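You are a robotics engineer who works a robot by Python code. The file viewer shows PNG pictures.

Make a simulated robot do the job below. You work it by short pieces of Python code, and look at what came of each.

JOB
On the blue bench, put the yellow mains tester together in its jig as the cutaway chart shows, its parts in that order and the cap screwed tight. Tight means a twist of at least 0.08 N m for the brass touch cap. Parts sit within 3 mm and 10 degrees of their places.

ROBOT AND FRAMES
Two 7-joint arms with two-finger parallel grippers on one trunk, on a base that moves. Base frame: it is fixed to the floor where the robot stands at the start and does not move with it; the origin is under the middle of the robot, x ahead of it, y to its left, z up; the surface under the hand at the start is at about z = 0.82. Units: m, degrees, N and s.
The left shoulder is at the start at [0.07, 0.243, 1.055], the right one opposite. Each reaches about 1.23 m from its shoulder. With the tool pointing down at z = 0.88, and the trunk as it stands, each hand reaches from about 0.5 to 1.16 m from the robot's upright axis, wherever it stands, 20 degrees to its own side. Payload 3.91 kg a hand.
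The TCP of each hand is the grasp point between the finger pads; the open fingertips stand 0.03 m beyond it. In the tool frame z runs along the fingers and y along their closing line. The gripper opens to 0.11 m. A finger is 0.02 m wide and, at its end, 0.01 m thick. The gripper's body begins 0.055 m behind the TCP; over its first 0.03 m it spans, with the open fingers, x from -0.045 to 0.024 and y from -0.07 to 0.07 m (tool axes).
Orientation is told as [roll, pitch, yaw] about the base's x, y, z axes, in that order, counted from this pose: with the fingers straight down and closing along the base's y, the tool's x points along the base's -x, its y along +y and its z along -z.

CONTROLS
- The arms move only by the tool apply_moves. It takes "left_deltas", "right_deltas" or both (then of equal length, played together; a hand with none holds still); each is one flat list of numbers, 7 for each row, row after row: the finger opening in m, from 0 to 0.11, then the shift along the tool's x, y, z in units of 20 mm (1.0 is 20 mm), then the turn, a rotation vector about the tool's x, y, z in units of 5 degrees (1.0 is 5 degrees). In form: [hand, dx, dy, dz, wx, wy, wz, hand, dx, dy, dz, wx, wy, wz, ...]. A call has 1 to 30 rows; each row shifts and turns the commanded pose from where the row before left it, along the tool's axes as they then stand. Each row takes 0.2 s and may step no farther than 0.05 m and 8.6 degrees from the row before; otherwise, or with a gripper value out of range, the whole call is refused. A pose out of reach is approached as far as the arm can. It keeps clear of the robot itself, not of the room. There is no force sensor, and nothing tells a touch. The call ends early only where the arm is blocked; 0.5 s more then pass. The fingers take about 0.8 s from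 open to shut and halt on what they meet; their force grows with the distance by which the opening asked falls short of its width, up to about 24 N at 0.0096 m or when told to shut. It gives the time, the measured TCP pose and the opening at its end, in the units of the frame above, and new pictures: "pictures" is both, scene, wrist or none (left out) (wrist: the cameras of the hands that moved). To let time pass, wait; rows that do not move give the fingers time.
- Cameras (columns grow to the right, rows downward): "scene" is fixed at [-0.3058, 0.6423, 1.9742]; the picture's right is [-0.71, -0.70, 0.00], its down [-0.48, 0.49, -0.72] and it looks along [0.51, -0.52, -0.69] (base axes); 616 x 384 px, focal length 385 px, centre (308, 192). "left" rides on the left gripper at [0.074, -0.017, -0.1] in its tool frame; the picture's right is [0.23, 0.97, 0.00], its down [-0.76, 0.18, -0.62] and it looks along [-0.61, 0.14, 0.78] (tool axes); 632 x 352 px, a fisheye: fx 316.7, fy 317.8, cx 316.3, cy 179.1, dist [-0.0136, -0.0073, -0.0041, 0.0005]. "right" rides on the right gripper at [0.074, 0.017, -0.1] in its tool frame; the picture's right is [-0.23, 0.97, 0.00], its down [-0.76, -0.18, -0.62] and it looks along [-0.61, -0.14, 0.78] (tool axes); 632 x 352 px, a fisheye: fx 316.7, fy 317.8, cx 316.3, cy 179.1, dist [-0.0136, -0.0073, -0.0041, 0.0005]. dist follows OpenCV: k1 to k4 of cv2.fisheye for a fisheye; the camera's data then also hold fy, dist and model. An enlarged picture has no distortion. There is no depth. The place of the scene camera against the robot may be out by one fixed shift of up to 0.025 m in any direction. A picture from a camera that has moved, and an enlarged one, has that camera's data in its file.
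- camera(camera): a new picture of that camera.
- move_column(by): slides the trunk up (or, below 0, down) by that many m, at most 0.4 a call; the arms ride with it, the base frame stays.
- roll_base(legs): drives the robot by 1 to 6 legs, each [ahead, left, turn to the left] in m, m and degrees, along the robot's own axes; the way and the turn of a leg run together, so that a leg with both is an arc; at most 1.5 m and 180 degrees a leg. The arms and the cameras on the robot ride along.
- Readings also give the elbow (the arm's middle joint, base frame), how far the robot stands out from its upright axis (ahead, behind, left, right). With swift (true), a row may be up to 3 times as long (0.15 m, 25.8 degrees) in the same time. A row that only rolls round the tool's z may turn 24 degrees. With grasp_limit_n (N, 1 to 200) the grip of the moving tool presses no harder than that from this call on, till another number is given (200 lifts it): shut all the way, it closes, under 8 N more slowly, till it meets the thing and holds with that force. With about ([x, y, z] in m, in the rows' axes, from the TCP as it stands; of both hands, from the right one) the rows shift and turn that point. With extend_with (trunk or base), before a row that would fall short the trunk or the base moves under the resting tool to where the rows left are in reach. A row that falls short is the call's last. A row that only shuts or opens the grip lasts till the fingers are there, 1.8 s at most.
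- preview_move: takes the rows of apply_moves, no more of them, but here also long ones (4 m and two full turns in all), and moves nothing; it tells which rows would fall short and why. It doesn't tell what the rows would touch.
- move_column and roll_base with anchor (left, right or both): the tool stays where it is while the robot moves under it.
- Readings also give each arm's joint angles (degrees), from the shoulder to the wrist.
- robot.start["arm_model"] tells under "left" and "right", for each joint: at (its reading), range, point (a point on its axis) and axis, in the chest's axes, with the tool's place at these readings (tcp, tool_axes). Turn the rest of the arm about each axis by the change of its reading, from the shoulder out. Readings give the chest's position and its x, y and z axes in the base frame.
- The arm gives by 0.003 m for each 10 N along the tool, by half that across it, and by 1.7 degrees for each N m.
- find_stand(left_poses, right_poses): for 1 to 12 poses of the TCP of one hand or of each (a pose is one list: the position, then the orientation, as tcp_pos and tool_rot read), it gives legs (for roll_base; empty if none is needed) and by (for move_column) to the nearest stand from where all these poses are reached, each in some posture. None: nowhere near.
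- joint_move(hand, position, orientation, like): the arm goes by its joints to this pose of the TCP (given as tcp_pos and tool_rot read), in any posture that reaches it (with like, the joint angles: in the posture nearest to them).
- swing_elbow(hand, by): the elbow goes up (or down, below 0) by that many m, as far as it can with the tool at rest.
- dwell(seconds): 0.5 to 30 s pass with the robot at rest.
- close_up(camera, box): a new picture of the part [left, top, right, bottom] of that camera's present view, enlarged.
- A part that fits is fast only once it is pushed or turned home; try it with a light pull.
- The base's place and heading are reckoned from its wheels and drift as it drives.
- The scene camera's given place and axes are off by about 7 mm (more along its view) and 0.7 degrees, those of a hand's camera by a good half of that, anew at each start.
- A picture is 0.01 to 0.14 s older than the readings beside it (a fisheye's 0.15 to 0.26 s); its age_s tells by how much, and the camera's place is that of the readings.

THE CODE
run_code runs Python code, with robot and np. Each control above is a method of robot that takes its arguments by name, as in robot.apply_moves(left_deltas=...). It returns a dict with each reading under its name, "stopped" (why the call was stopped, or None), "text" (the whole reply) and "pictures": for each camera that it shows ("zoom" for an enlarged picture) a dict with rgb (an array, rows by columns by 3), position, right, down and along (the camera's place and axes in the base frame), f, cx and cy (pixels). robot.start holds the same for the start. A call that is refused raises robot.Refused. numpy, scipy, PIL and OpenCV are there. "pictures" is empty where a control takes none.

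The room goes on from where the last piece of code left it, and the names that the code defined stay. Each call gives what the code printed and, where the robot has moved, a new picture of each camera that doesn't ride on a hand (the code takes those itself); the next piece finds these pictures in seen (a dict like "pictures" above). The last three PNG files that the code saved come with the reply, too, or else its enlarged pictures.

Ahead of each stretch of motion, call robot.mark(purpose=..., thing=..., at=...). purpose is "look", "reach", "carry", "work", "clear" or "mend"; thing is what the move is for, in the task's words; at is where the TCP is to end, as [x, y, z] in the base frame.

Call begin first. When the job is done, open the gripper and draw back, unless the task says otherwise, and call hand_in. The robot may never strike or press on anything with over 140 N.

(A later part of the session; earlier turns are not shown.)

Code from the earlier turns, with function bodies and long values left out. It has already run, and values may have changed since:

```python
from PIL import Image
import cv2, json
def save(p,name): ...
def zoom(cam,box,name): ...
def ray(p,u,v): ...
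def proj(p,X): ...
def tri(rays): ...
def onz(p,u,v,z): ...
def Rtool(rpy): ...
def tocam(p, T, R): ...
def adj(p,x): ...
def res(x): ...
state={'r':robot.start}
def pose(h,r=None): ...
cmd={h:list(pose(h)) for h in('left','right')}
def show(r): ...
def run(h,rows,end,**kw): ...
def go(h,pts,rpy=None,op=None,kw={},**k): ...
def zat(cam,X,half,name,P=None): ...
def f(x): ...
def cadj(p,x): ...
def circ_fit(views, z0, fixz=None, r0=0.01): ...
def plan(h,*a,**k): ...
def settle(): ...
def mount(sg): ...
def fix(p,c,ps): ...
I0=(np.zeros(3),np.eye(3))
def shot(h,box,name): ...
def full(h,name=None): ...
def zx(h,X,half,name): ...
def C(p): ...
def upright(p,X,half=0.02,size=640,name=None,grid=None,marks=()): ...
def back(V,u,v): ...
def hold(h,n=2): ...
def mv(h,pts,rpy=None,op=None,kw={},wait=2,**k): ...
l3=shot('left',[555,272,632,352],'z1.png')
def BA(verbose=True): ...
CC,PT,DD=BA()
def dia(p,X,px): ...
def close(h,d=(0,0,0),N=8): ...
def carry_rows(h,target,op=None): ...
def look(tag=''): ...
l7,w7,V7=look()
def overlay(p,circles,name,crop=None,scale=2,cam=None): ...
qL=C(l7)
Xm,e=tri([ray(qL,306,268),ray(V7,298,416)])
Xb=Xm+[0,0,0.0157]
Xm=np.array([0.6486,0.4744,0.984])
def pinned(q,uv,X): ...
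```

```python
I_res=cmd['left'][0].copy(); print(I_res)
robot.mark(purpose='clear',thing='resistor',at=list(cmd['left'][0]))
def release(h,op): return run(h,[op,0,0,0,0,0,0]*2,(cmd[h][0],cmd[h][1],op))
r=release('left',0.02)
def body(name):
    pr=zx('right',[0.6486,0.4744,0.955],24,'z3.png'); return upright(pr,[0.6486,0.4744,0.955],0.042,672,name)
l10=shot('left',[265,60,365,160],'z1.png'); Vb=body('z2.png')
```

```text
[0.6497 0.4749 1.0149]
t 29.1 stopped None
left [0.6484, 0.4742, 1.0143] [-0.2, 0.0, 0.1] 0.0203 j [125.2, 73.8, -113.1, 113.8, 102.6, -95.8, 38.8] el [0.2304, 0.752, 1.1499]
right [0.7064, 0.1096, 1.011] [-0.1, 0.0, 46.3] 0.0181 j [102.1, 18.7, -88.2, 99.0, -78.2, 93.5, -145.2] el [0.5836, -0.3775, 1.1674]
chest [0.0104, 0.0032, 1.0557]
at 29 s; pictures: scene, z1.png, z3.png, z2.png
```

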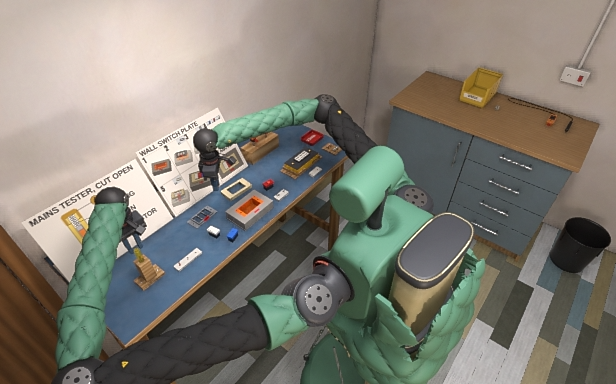

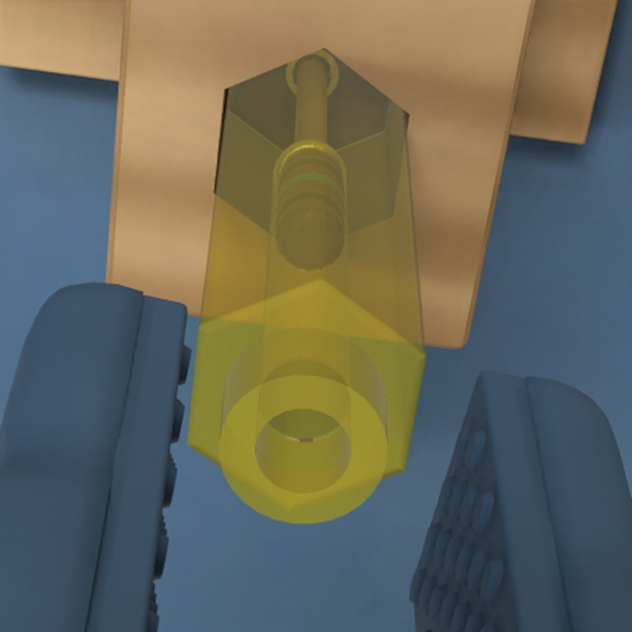

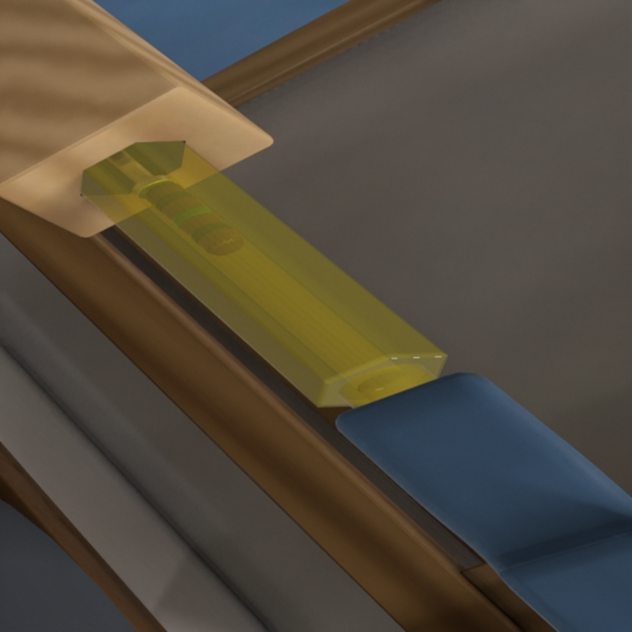

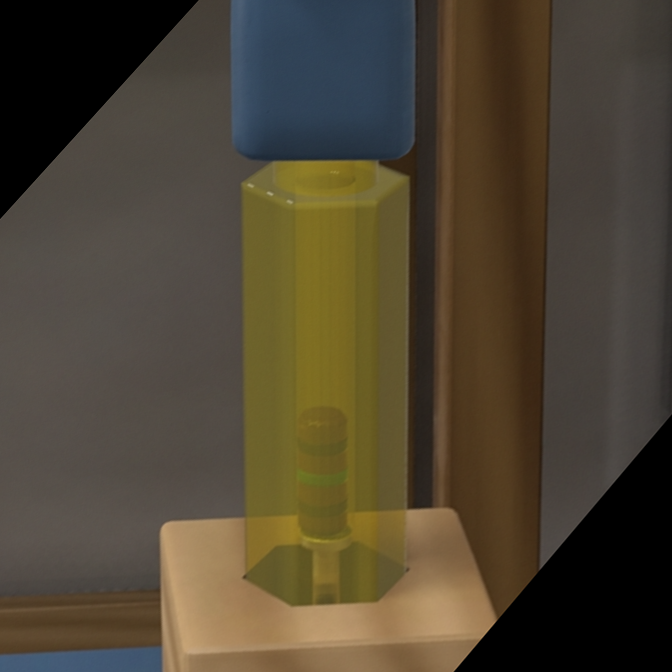

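```python
q=C(fix(dict(l3),'L',I0))
for nm,uv in (('knob',(462,352)),('knob far',(505,398)),('knob near',(420,304)),('body corner',(420,410)),('body low',(235,110)),('rail',(236,92))):
    o,d=ray(q,*uv); print(nm,d,[o+d*(x-o[0])/d[0] for x in (0.03,0.015,0.0,-0.015)])
```

```text
knob [-0.5283  0.8486 -0.028 ] [array([ 0.03  ,  0.048 , -0.0974]), array([ 0.015 ,  0.0721, -0.0982]), array([ 0.    ,  0.0962, -0.099 ]), array([-0.015 ,  0.1203, -0.0998])]
knob far [-0.5227  0.8506 -0.0576] [array([ 0.03  ,  0.0488, -0.0997]), array([ 0.015 ,  0.0732, -0.1013]), array([ 0.    ,  0.0976, -0.103 ]), array([-0.015 ,  0.1221, -0.1047])]
knob near [-0.5321  0.8467  0.0074] [array([ 0.03  ,  0.0474, -0.0948]), array([ 0.015 ,  0.0713, -0.0946]), array([ 0.    ,  0.0951, -0.0944]), array([-0.015 ,  0.119 , -0.0942])]
body corner [-0.5867  0.8068 -0.0695] [array([ 0.03  ,  0.0389, -0.1   ]), array([ 0.015 ,  0.0595, -0.1018]), array([ 0.    ,  0.0801, -0.1036]), array([-0.015 ,  0.1008, -0.1054])]
body low [-0.5563  0.8014  0.2198] [array([ 0.03  ,  0.0415, -0.0798]), array([ 0.015 ,  0.0631, -0.0738]), array([ 0.    ,  0.0847, -0.0679]), array([-0.015 ,  0.1063, -0.062 ])]
rail [-0.5385  0.8071  0.2421] [array([ 0.03  ,  0.0438, -0.0776]), array([ 0.015 ,  0.0662, -0.0709]), array([ 0.    ,  0.0887, -0.0641]), array([-0.015 ,  0.1112, -0.0574])]
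at 29 s; pictures: none, as the robot has not moved
```

```python
chk=zx('right',PT['spring'],40,'z3.png')
robot.mark(purpose='reach',thing='neon',at=[0.6137,0.3712,0.864])
r=mv('left',[[0.6492,0.472,1.029],[0.636,0.425,1.026],[0.619,0.379,0.965],[0.6146,0.3715,0.895],[0.6146,0.3715,0.864]],step=0.028,wait=3)
l11=shot('left',[265,85,365,175],'z1.png')
PL=full('left','l.png')
```

```text
t 32.2 stopped None
left [0.6121, 0.3712, 0.8639] [-0.2, 0.0, 0.0] 0.0203 j [115.6, 69.7, -118.6, 124.9, 94.2, -81.2, 52.8] el [0.2762, 0.738, 1.1308]
right [0.7063, 0.1095, 1.0111] [-0.1, 0.0, 46.3] 0.0181 j [102.3, 18.6, -88.1, 98.9, -78.1, 93.7, -145.2] el [0.5806, -0.3812, 1.1687]
chest [0.01, 0.0035, 1.0543]
at 32 s; pictures: scene, z3.png, z1.png, l.png
```

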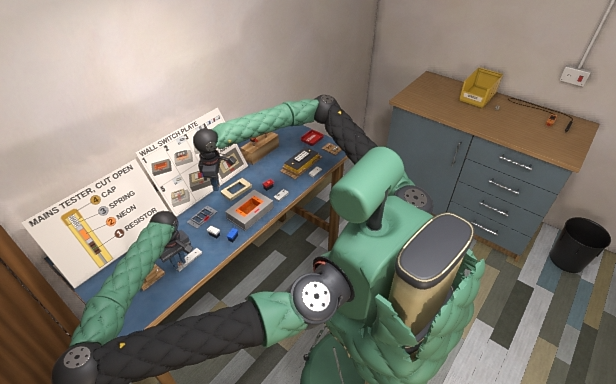

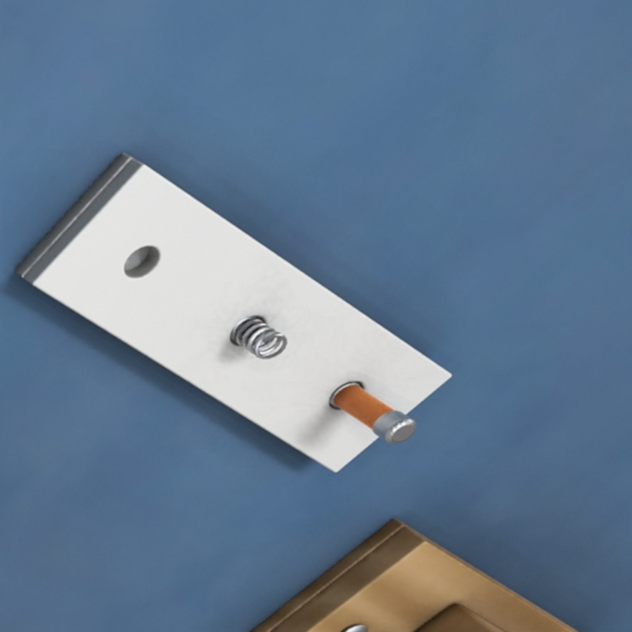

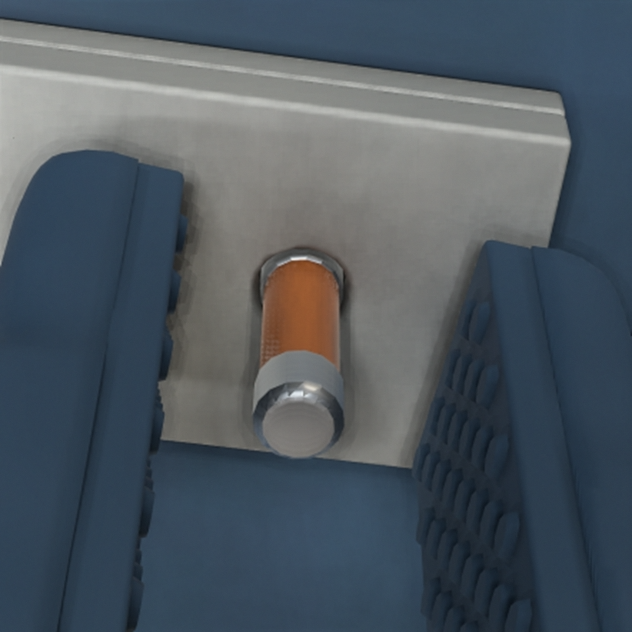

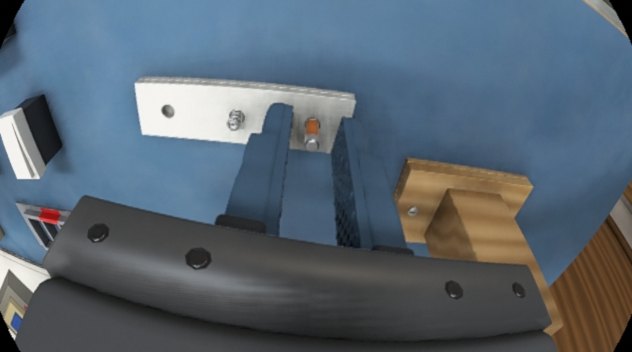

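```python
r=close('left',[0,-0.0003,0],8)
l12=shot('left',[265,85,365,175],'z1.png')
```

```text
t 34.1 stopped None
left [0.6128, 0.3711, 0.866] [-0.2, 0.0, 0.1] 0.0054 j [115.6, 69.7, -118.4, 124.9, 94.2, -81.2, 52.8] el [0.2737, 0.7369, 1.13]
right [0.7063, 0.1095, 1.0111] [-0.1, 0.0, 46.3] 0.0181 j [102.3, 18.6, -88.1, 98.9, -78.1, 93.7, -145.2] el [0.5806, -0.3812, 1.1687]
chest [0.01, 0.0036, 1.0543]
at 34 s; pictures: scene, z1.png
```

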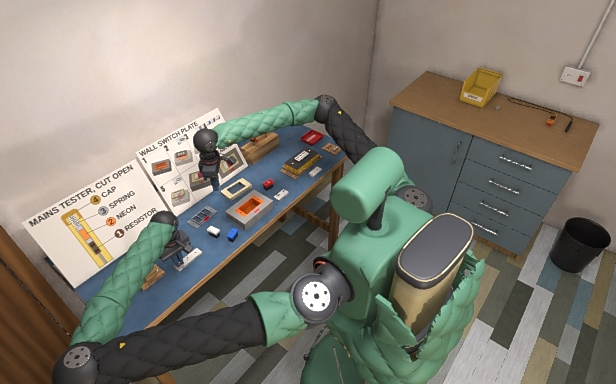

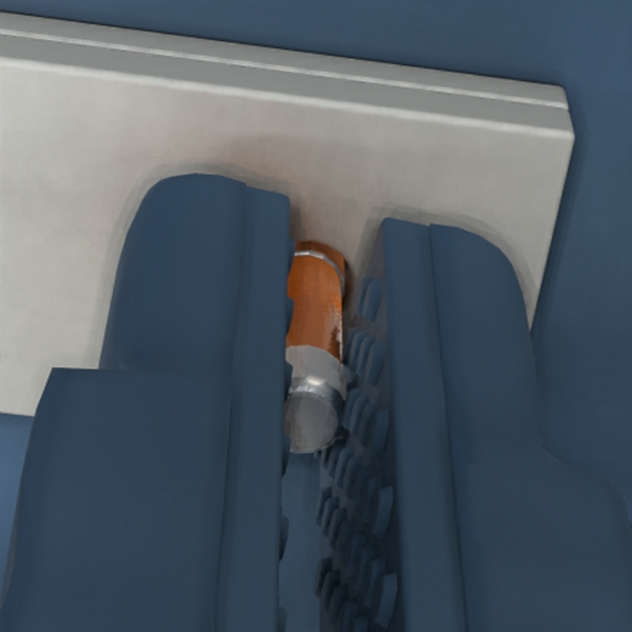

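```python
G_neon=cmd['left'][0].copy()
rows,end=carry_rows('left',[0.6499,0.4749,1.0295])
robot.mark(purpose='carry',thing='neon',at=[0.6486,0.4744,1.015])
r=run('left',rows+hold('left',3),end)
l13,w13,V13=look()
```

```text
t 37.2 stopped None
left [0.6482, 0.4738, 1.0302] [-0.2, 0.0, 0.0] 0.0054 j [125.6, 73.5, -111.7, 113.2, 103.5, -97.3, 38.8] el [0.2297, 0.7508, 1.1527]
right [0.7064, 0.1094, 1.011] [-0.1, 0.0, 46.3] 0.0181 j [102.2, 18.7, -88.1, 99.0, -78.1, 93.6, -145.3] el [0.5806, -0.3812, 1.1687]
chest [0.0093, 0.0047, 1.0543]
at 37 s; pictures: scene, z1.png, z3.png, z2.png
```

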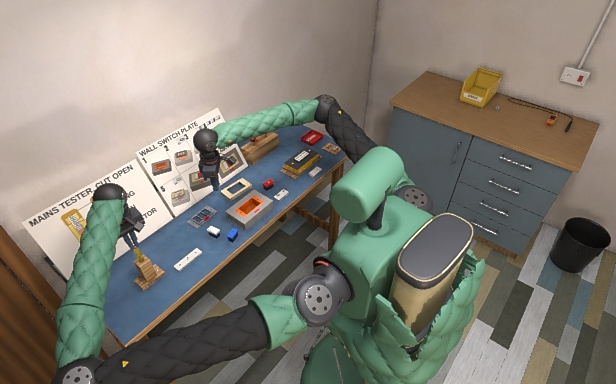

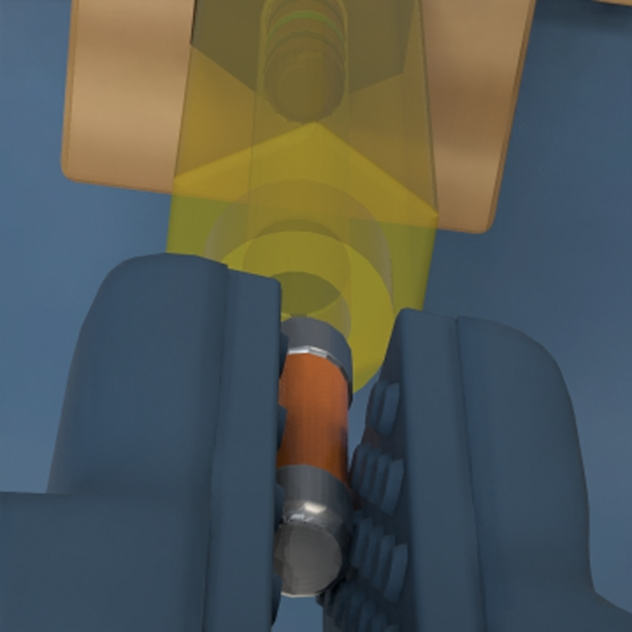

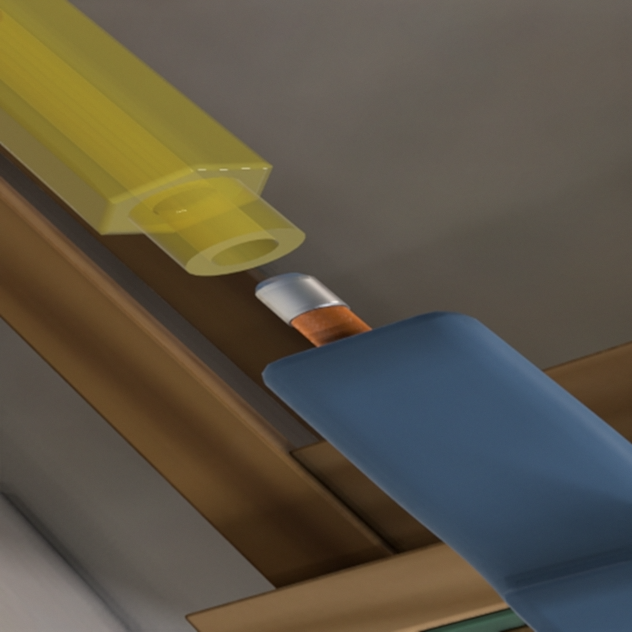

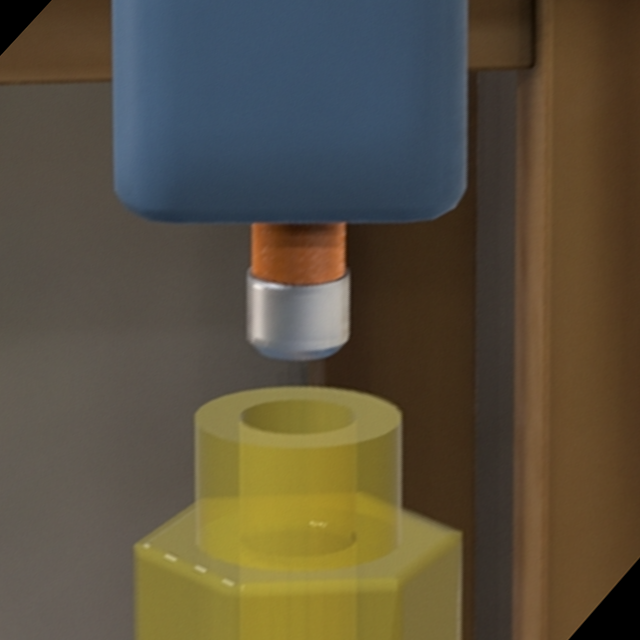

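```python
P=cmd['left'][0]
r=mv('left',[P+[0.0001,-0.0003,-0.003],[P[0]+0.0001,P[1]-0.0003,1.0152]],n=5,wait=2)
l14,w14,V14=look()
```

```text
t 38.7 stopped None
left [0.649, 0.4749, 1.0153] [-0.2, 0.0, 0.1] 0.0054 j [124.4, 73.8, -111.9, 113.6, 102.6, -96.2, 38.8] el [0.2313, 0.7527, 1.1486]
right [0.7063, 0.1095, 1.011] [-0.1, 0.0, 46.3] 0.0181 j [102.2, 18.7, -88.1, 99.0, -78.1, 93.6, -145.3] el [0.5806, -0.3812, 1.1687]
chest [0.0093, 0.0048, 1.0543]
at 39 s; pictures: scene, z1.png, z3.png, z2.png
```

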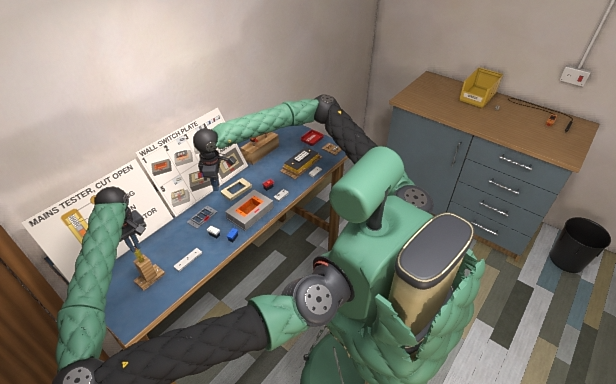

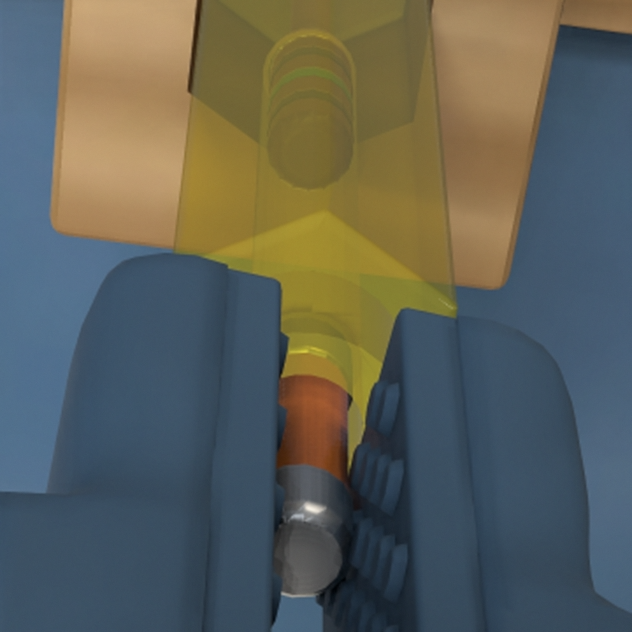

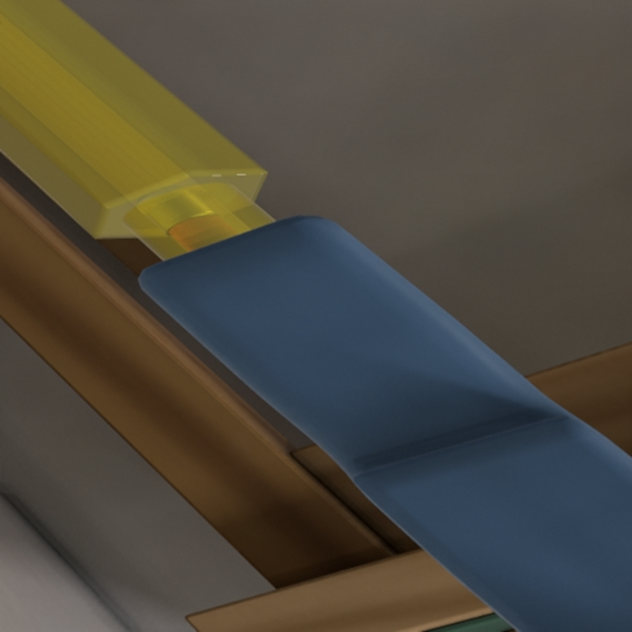

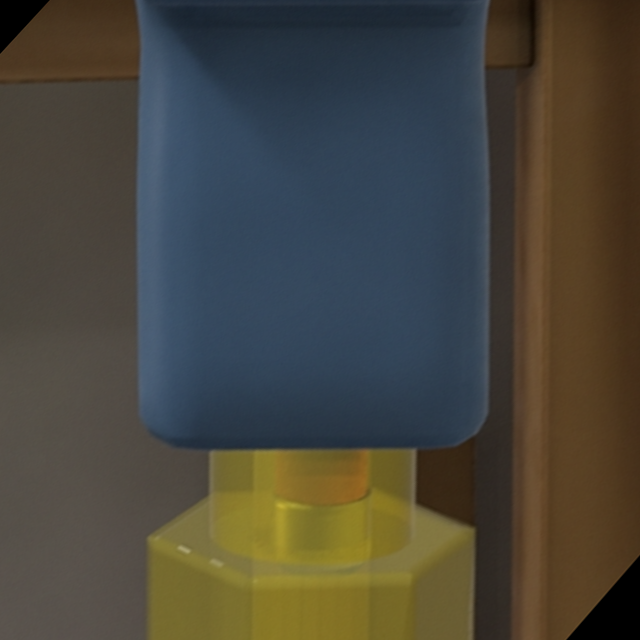

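```python
robot.mark(purpose='clear',thing='neon',at=list(cmd['left'][0]))
r=release('left',0.02)
l15=shot('left',[265,60,365,160],'z1.png'); Vb=body('z2.png')
chk=zx('right',PT['spring'],40,'z3.png')
```

```text
t 39.5 stopped None
left [0.6488, 0.4746, 1.0154] [-0.3, 0.0, 0.2] 0.0203 j [124.4, 73.8, -111.9, 113.6, 102.7, -96.2, 38.8] el [0.2313, 0.7527, 1.1486]
right [0.7064, 0.1095, 1.011] [-0.1, 0.0, 46.3] 0.0181 j [102.2, 18.7, -88.1, 99.0, -78.1, 93.6, -145.3] el [0.5806, -0.3812, 1.1687]
chest [0.0093, 0.0048, 1.0543]
at 40 s; pictures: scene, z1.png, z2.png, z3.png
```

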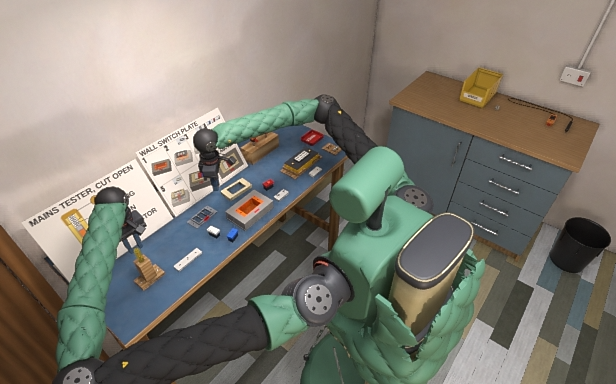

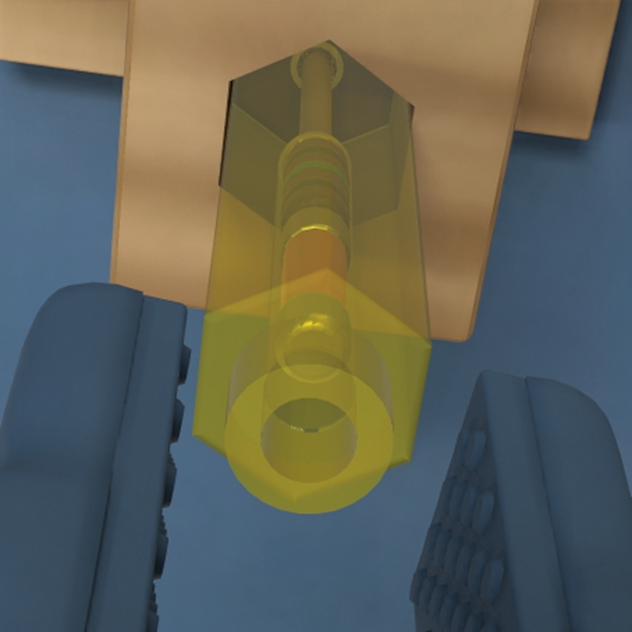

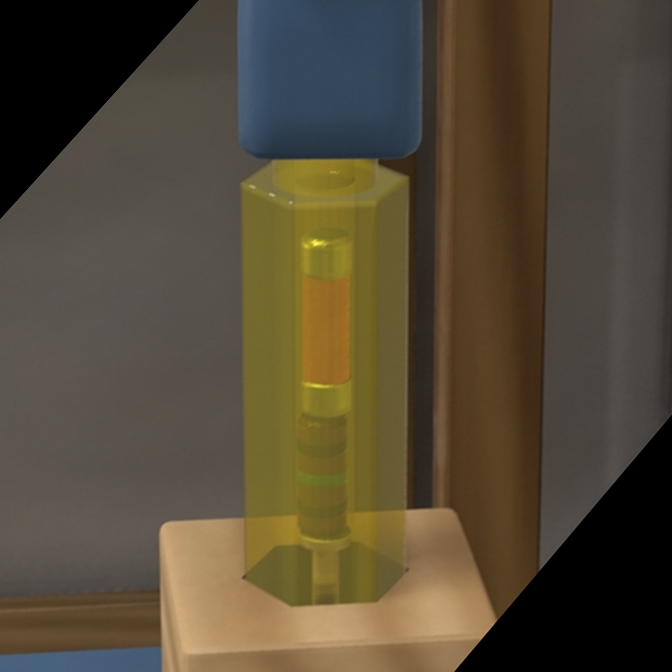

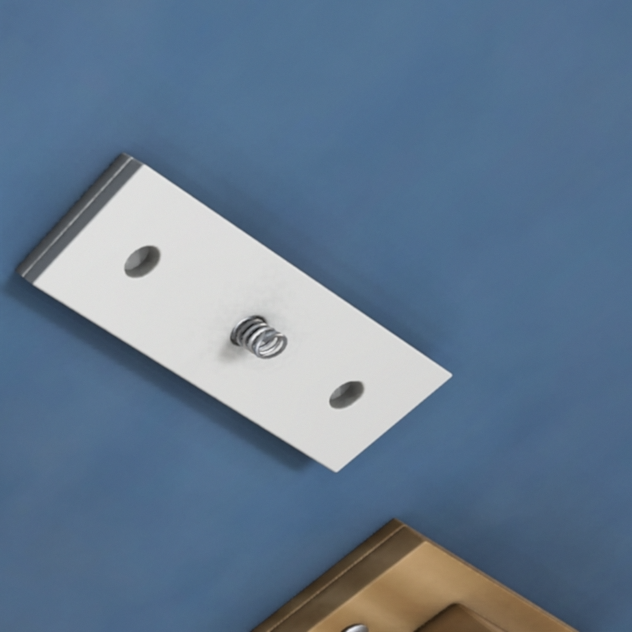

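```python
robot.mark(purpose='reach',thing='spring',at=[0.6171,0.3353,0.8595])
r=mv('left',[[0.6492,0.472,1.029],[0.637,0.42,1.024],[0.622,0.352,0.955],[0.618,0.3354,0.888],[0.618,0.3354,0.8596]],step=0.028,wait=3)
l16=shot('left',[265,85,365,175],'z1.png')
```

```text
t 42.8 stopped None
left [0.617, 0.3342, 0.8608] [-0.1, 0.1, 0.0] 0.0203 j [114.3, 65.8, -117.9, 125.4, 94.3, -79.7, 56.9] el [0.3044, 0.7217, 1.1419]
right [0.7063, 0.1094, 1.0111] [-0.1, 0.0, 46.3] 0.0181 j [102.2, 18.6, -88.1, 99.0, -78.1, 93.6, -145.2] el [0.5806, -0.3812, 1.1687]
chest [0.0081, 0.0023, 1.0536]
at 43 s; pictures: scene, z1.png
```

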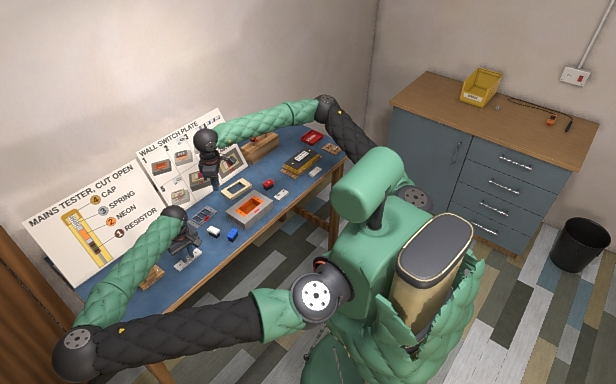

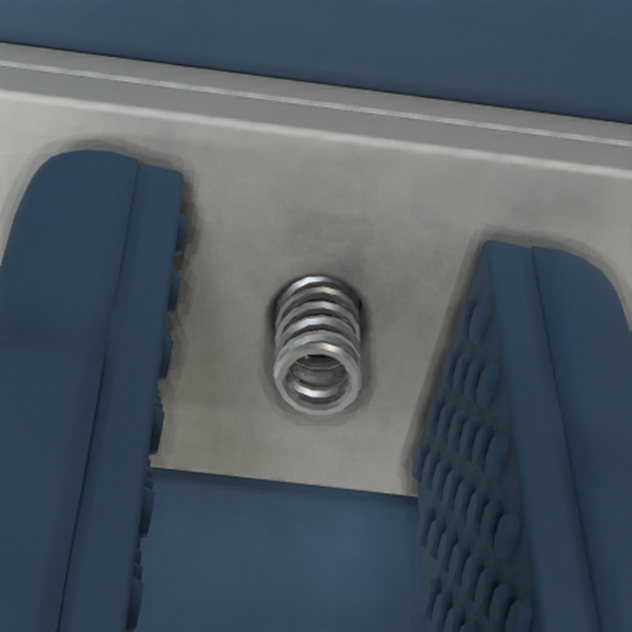

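```python
r=close('left',[0,0.001,0],8)
l17=shot('left',[265,85,365,175],'z1.png')
```

```text
t 43.7 stopped None
left [0.6166, 0.3363, 0.8609] [0.1, -0.3, -0.1] 0.0062 j [114.3, 65.9, -117.8, 125.5, 94.0, -79.8, 56.9] el [0.3033, 0.7223, 1.1435]
right [0.7063, 0.1095, 1.011] [-0.1, 0.0, 46.3] 0.0181 j [102.2, 18.6, -88.1, 99.0, -78.1, 93.6, -145.2] el [0.5806, -0.3812, 1.1687]
chest [0.0082, 0.0023, 1.0536]
at 44 s; pictures: scene, z1.png
```

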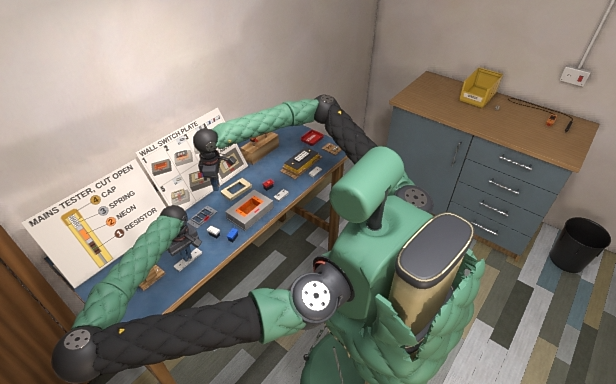

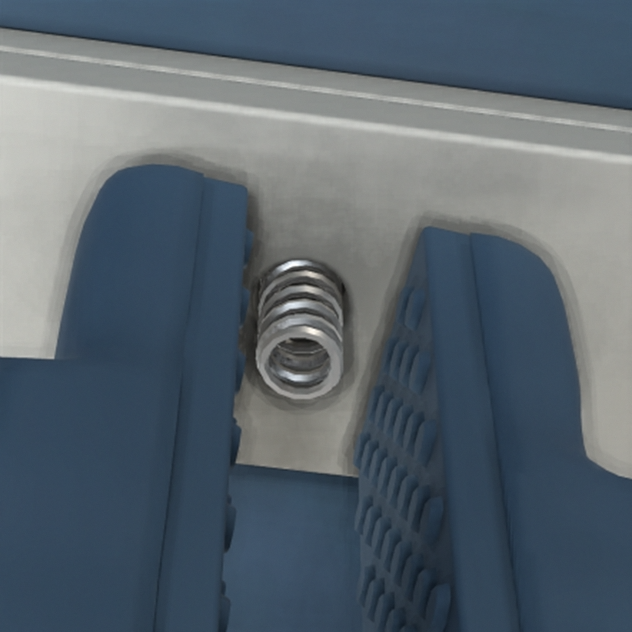

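```python
r=robot.dwell(seconds=0.5); show(r); state['r']={**state['r'],**r}
l17=shot('left',[265,85,365,175],'z1.png')
```

```text
t 44.4 stopped None
left [0.6171, 0.3365, 0.8607] [-0.1, -0.2, 0.0] 0.0052 j [114.2, 65.9, -117.8, 125.3, 94.2, -79.8, 56.8] el [0.3033, 0.7223, 1.1435]
right [0.7063, 0.1095, 1.011] [-0.1, 0.0, 46.3] 0.0181 j [102.2, 18.6, -88.1, 99.0, -78.1, 93.6, -145.2] el [0.5806, -0.3812, 1.1687]
chest [0.0082, 0.0024, 1.0536]
at 44 s; pictures: scene, z1.png
```

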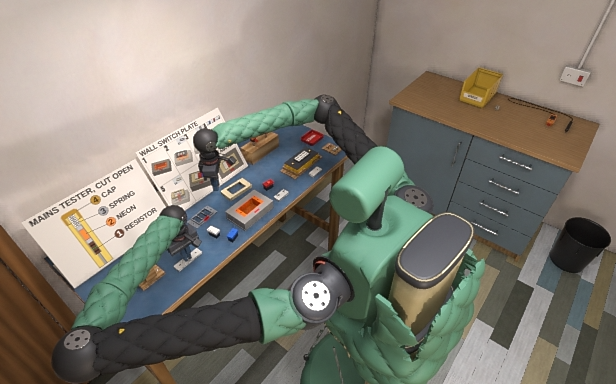

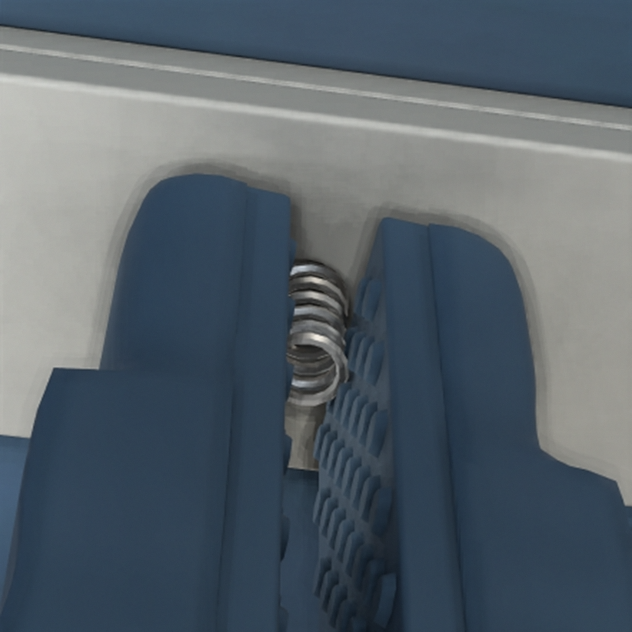

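```python
rows,end=carry_rows('left',[0.6497,0.4746,1.025])
robot.mark(purpose='carry',thing='spring',at=[0.6486,0.4744,1.015])
r=run('left',rows+hold('left',3),end)
l18,w18,V18=look()
```

```text
t 47.7 stopped None
left [0.6505, 0.4741, 1.0248] [-0.1, -0.2, 0.0] 0.0054 j [125.6, 73.3, -112.5, 113.1, 103.2, -96.6, 38.6] el [0.2317, 0.7515, 1.1539]
right [0.7064, 0.1094, 1.011] [-0.1, 0.0, 46.3] 0.0181 j [102.1, 18.7, -88.2, 99.0, -78.2, 93.5, -145.2] el [0.5806, -0.3812, 1.1687]
chest [0.0103, 0.0036, 1.0545]
at 48 s; pictures: scene, z1.png, z3.png, z2.png
```

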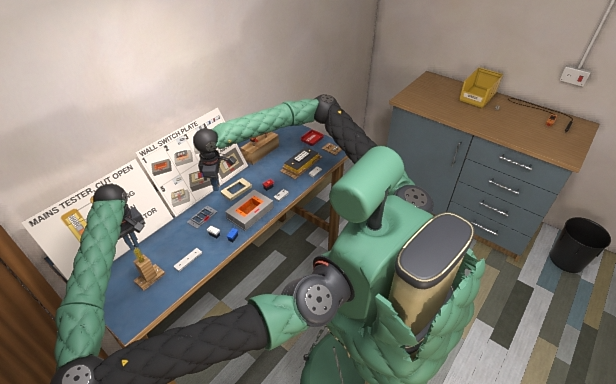

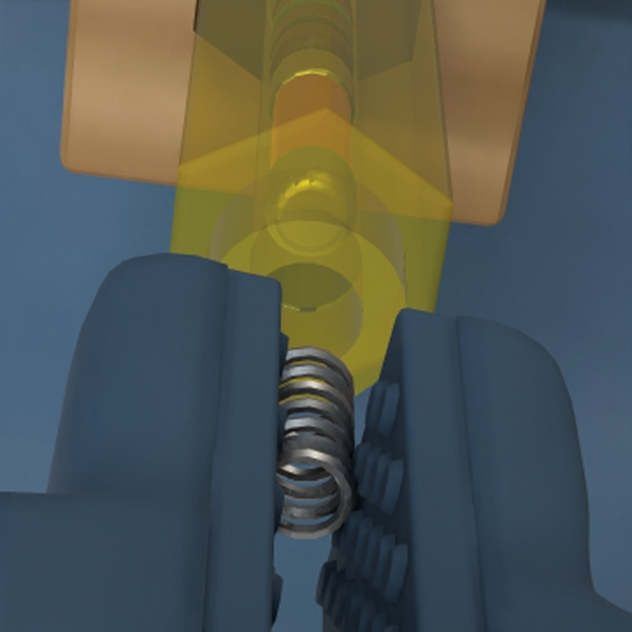

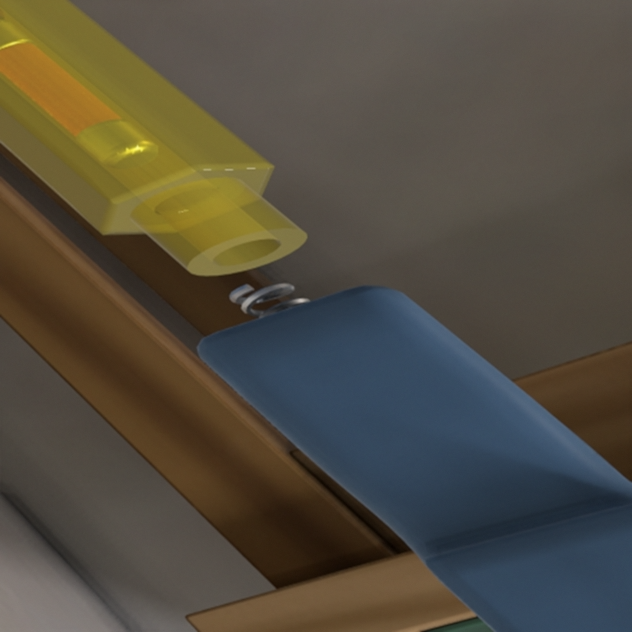

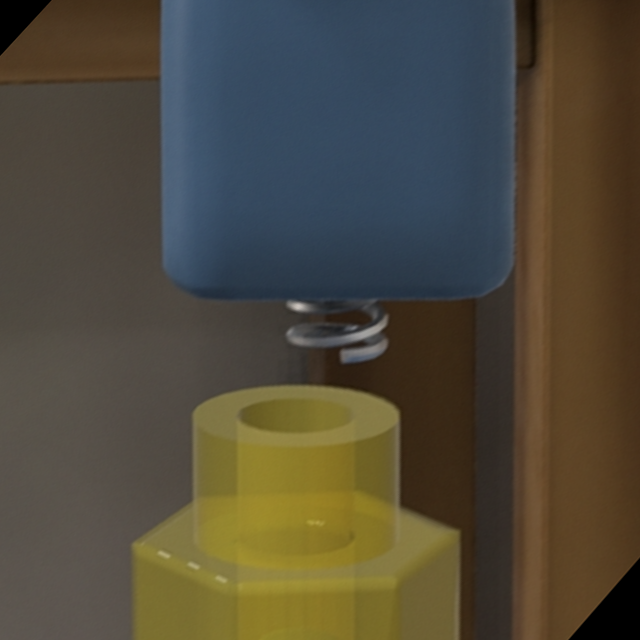

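```python
P=cmd['left'][0]
r=mv('left',[P+[-0.0026,0.0001,-0.0024]],n=2,wait=3)
l19,w19,V19=look()
```

```text
t 48.8 stopped None
left [0.6451, 0.4742, 1.0227] [-0.1, -0.2, 0.0] 0.0054 j [125.5, 73.8, -112.4, 113.8, 103.0, -96.6, 38.9] el [0.226, 0.7513, 1.1514]
right [0.7064, 0.1095, 1.0109] [-0.1, 0.0, 46.3] 0.0181 j [102.1, 18.7, -88.2, 99.0, -78.2, 93.5, -145.2] el [0.5806, -0.3812, 1.1687]
chest [0.0103, 0.0037, 1.0545]
at 49 s; pictures: scene, z1.png, z3.png, z2.png
```

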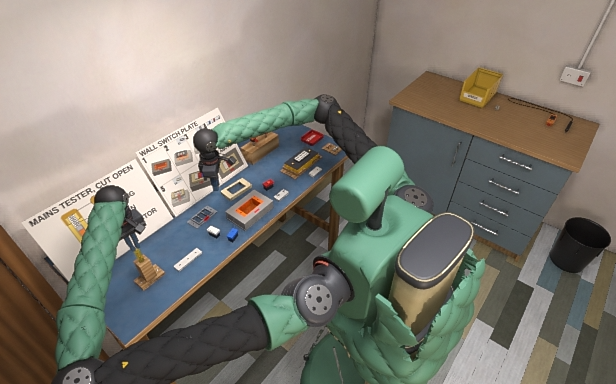

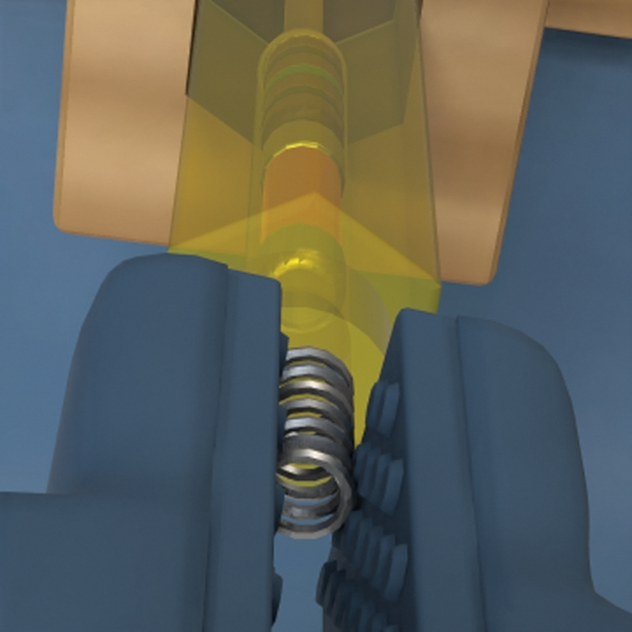

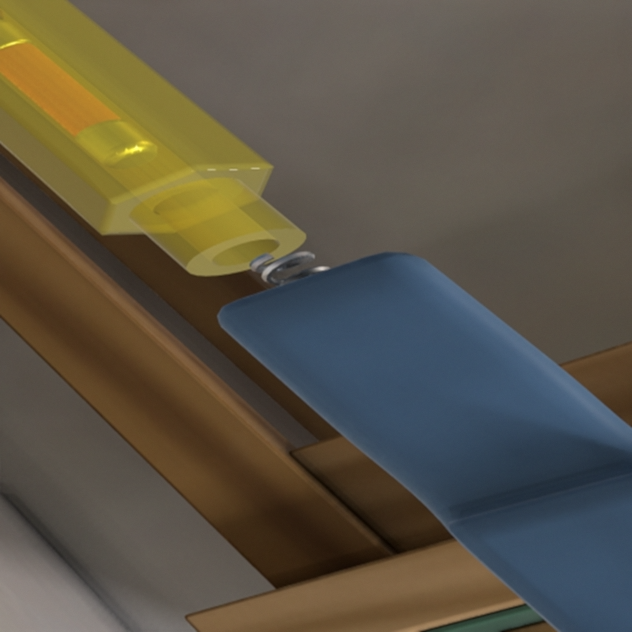

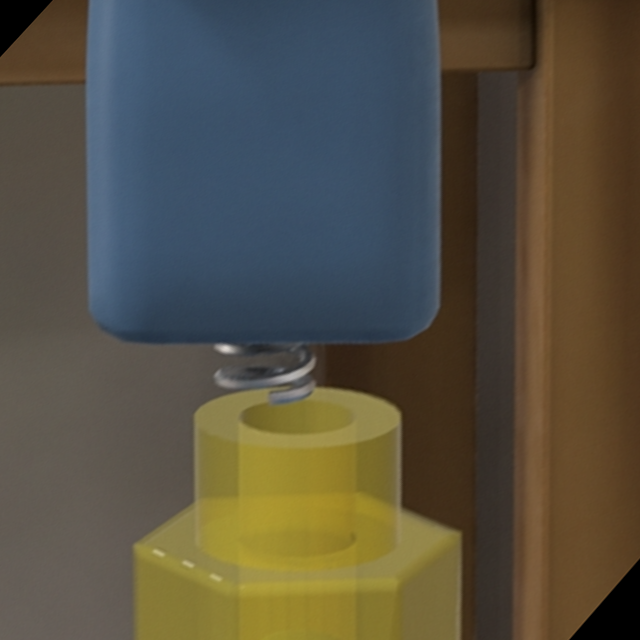

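```python
P=cmd['left'][0]
r=mv('left',[P+[0.0019,-0.0001,-0.0006]],n=2,wait=3)
l20,w20,V20=look()
```

```text
t 49.9 stopped None
left [0.6487, 0.4731, 1.0215] [-0.1, -0.2, 0.0] 0.0054 j [125.4, 73.7, -112.4, 113.6, 103.0, -96.5, 38.8] el [0.229, 0.7552, 1.1505]
right [0.7063, 0.1096, 1.011] [-0.1, 0.0, 46.3] 0.0181 j [102.1, 18.7, -88.2, 99.0, -78.2, 93.5, -145.2] el [0.5806, -0.3812, 1.1687]
chest [0.0103, 0.0037, 1.0545]
at 50 s; pictures: scene, z1.png, z3.png, z2.png
```

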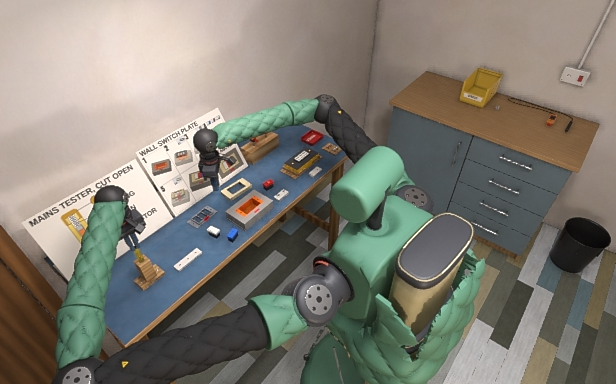

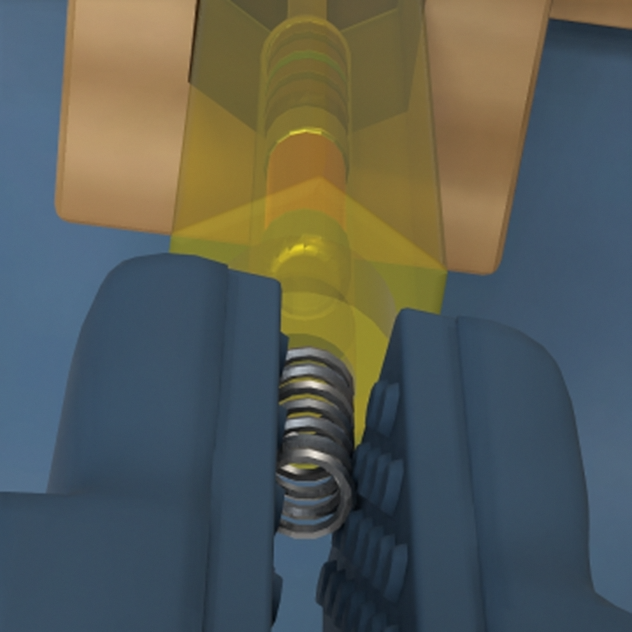

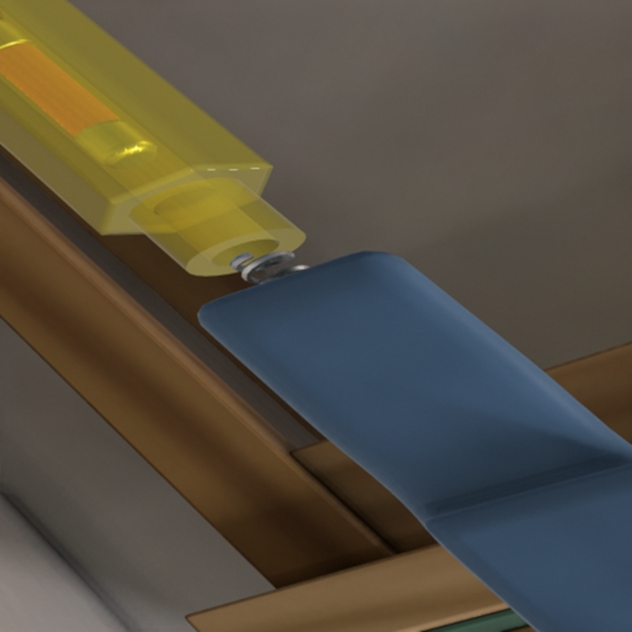

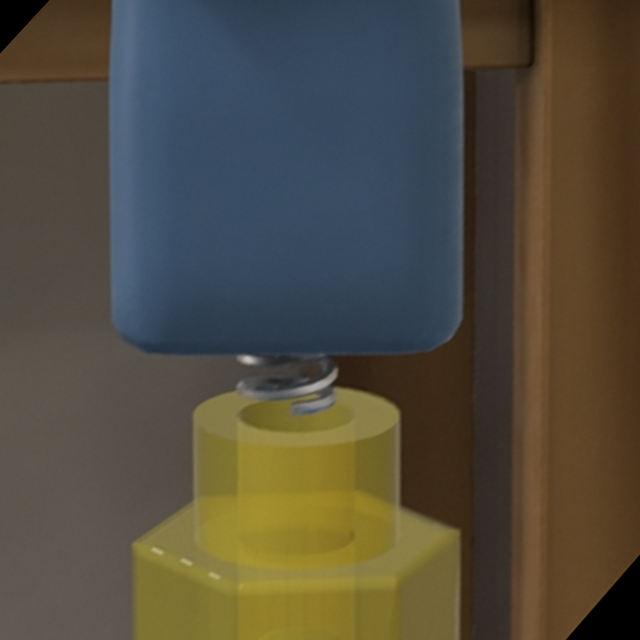

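```python
P=cmd['left'][0]
r1,e1=plan('left',[P+[0.0005,-0.0001,-0.0002]],n=1)
r2,e2=plan('left',[[P[0]+0.0005,P[1]-0.0001,1.0155]],n=4,start=[e1[0],e1[1]])
r=run('left',r1+r2+hold('left',2),e2)
l21,w21,V21=look()
```

```text
t 51.4 stopped None
left [0.6487, 0.4737, 1.0176] [-0.1, -0.2, 0.0] 0.0054 j [124.9, 73.8, -112.5, 113.8, 102.6, -96.1, 38.8] el [0.2294, 0.7519, 1.1494]
right [0.7063, 0.1096, 1.011] [-0.1, 0.0, 46.3] 0.0181 j [102.1, 18.7, -88.2, 99.0, -78.2, 93.5, -145.2] el [0.5806, -0.3812, 1.1687]
chest [0.0103, 0.0037, 1.0545]
at 51 s; pictures: scene, z1.png, z3.png, z2.png
```

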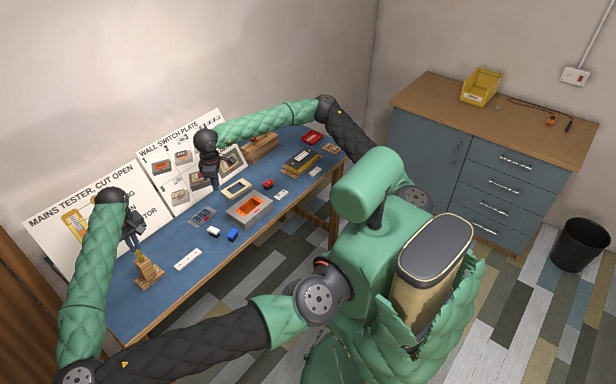

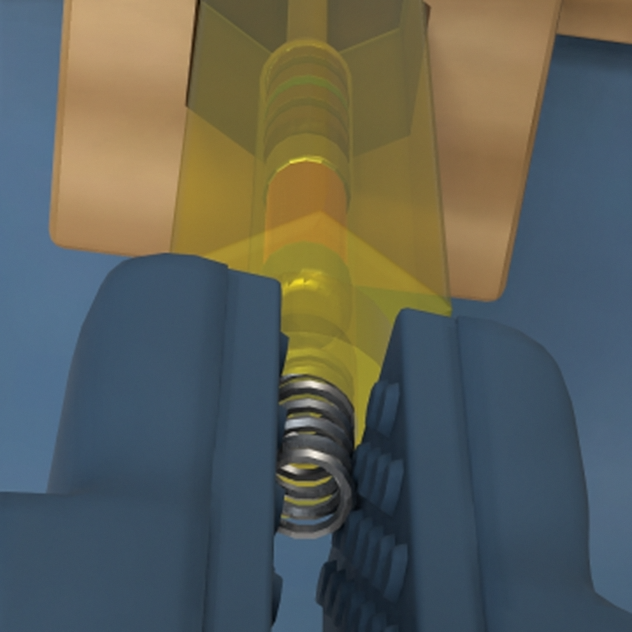

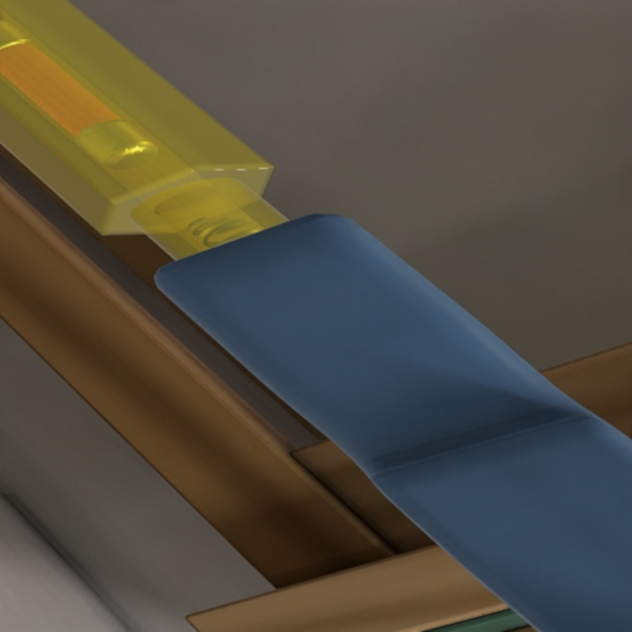

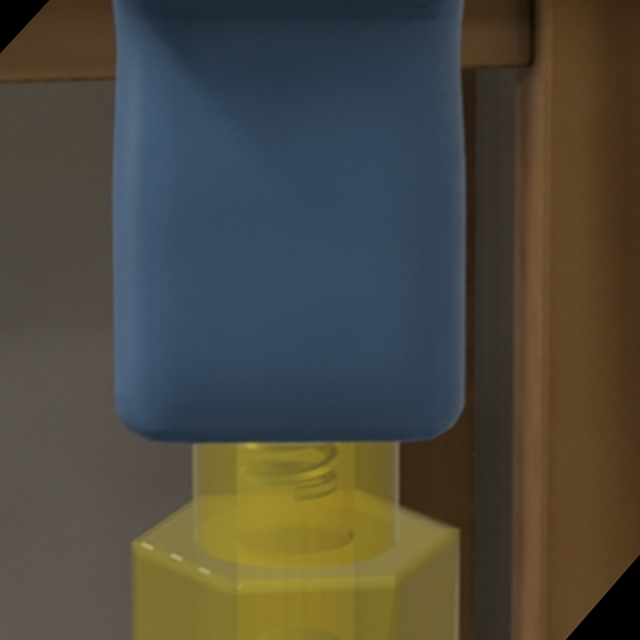

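```python
robot.mark(purpose='clear',thing='spring',at=list(cmd['left'][0]))
r=release('left',0.02)
l22=shot('left',[265,60,365,160],'z1.png'); Vb=body('z2.png')
```

```text
t 52.2 stopped None
left [0.6484, 0.4734, 1.0177] [-0.2, -0.1, 0.0] 0.0204 j [124.9, 73.8, -112.5, 113.8, 102.7, -96.1, 38.9] el [0.2294, 0.7519, 1.1494]
right [0.7064, 0.1095, 1.011] [-0.1, 0.0, 46.3] 0.0181 j [102.1, 18.7, -88.2, 99.0, -78.2, 93.5, -145.2] el [0.5806, -0.3812, 1.1687]
chest [0.0103, 0.0037, 1.0545]
at 52 s; pictures: scene, z1.png, z3.png, z2.png
```

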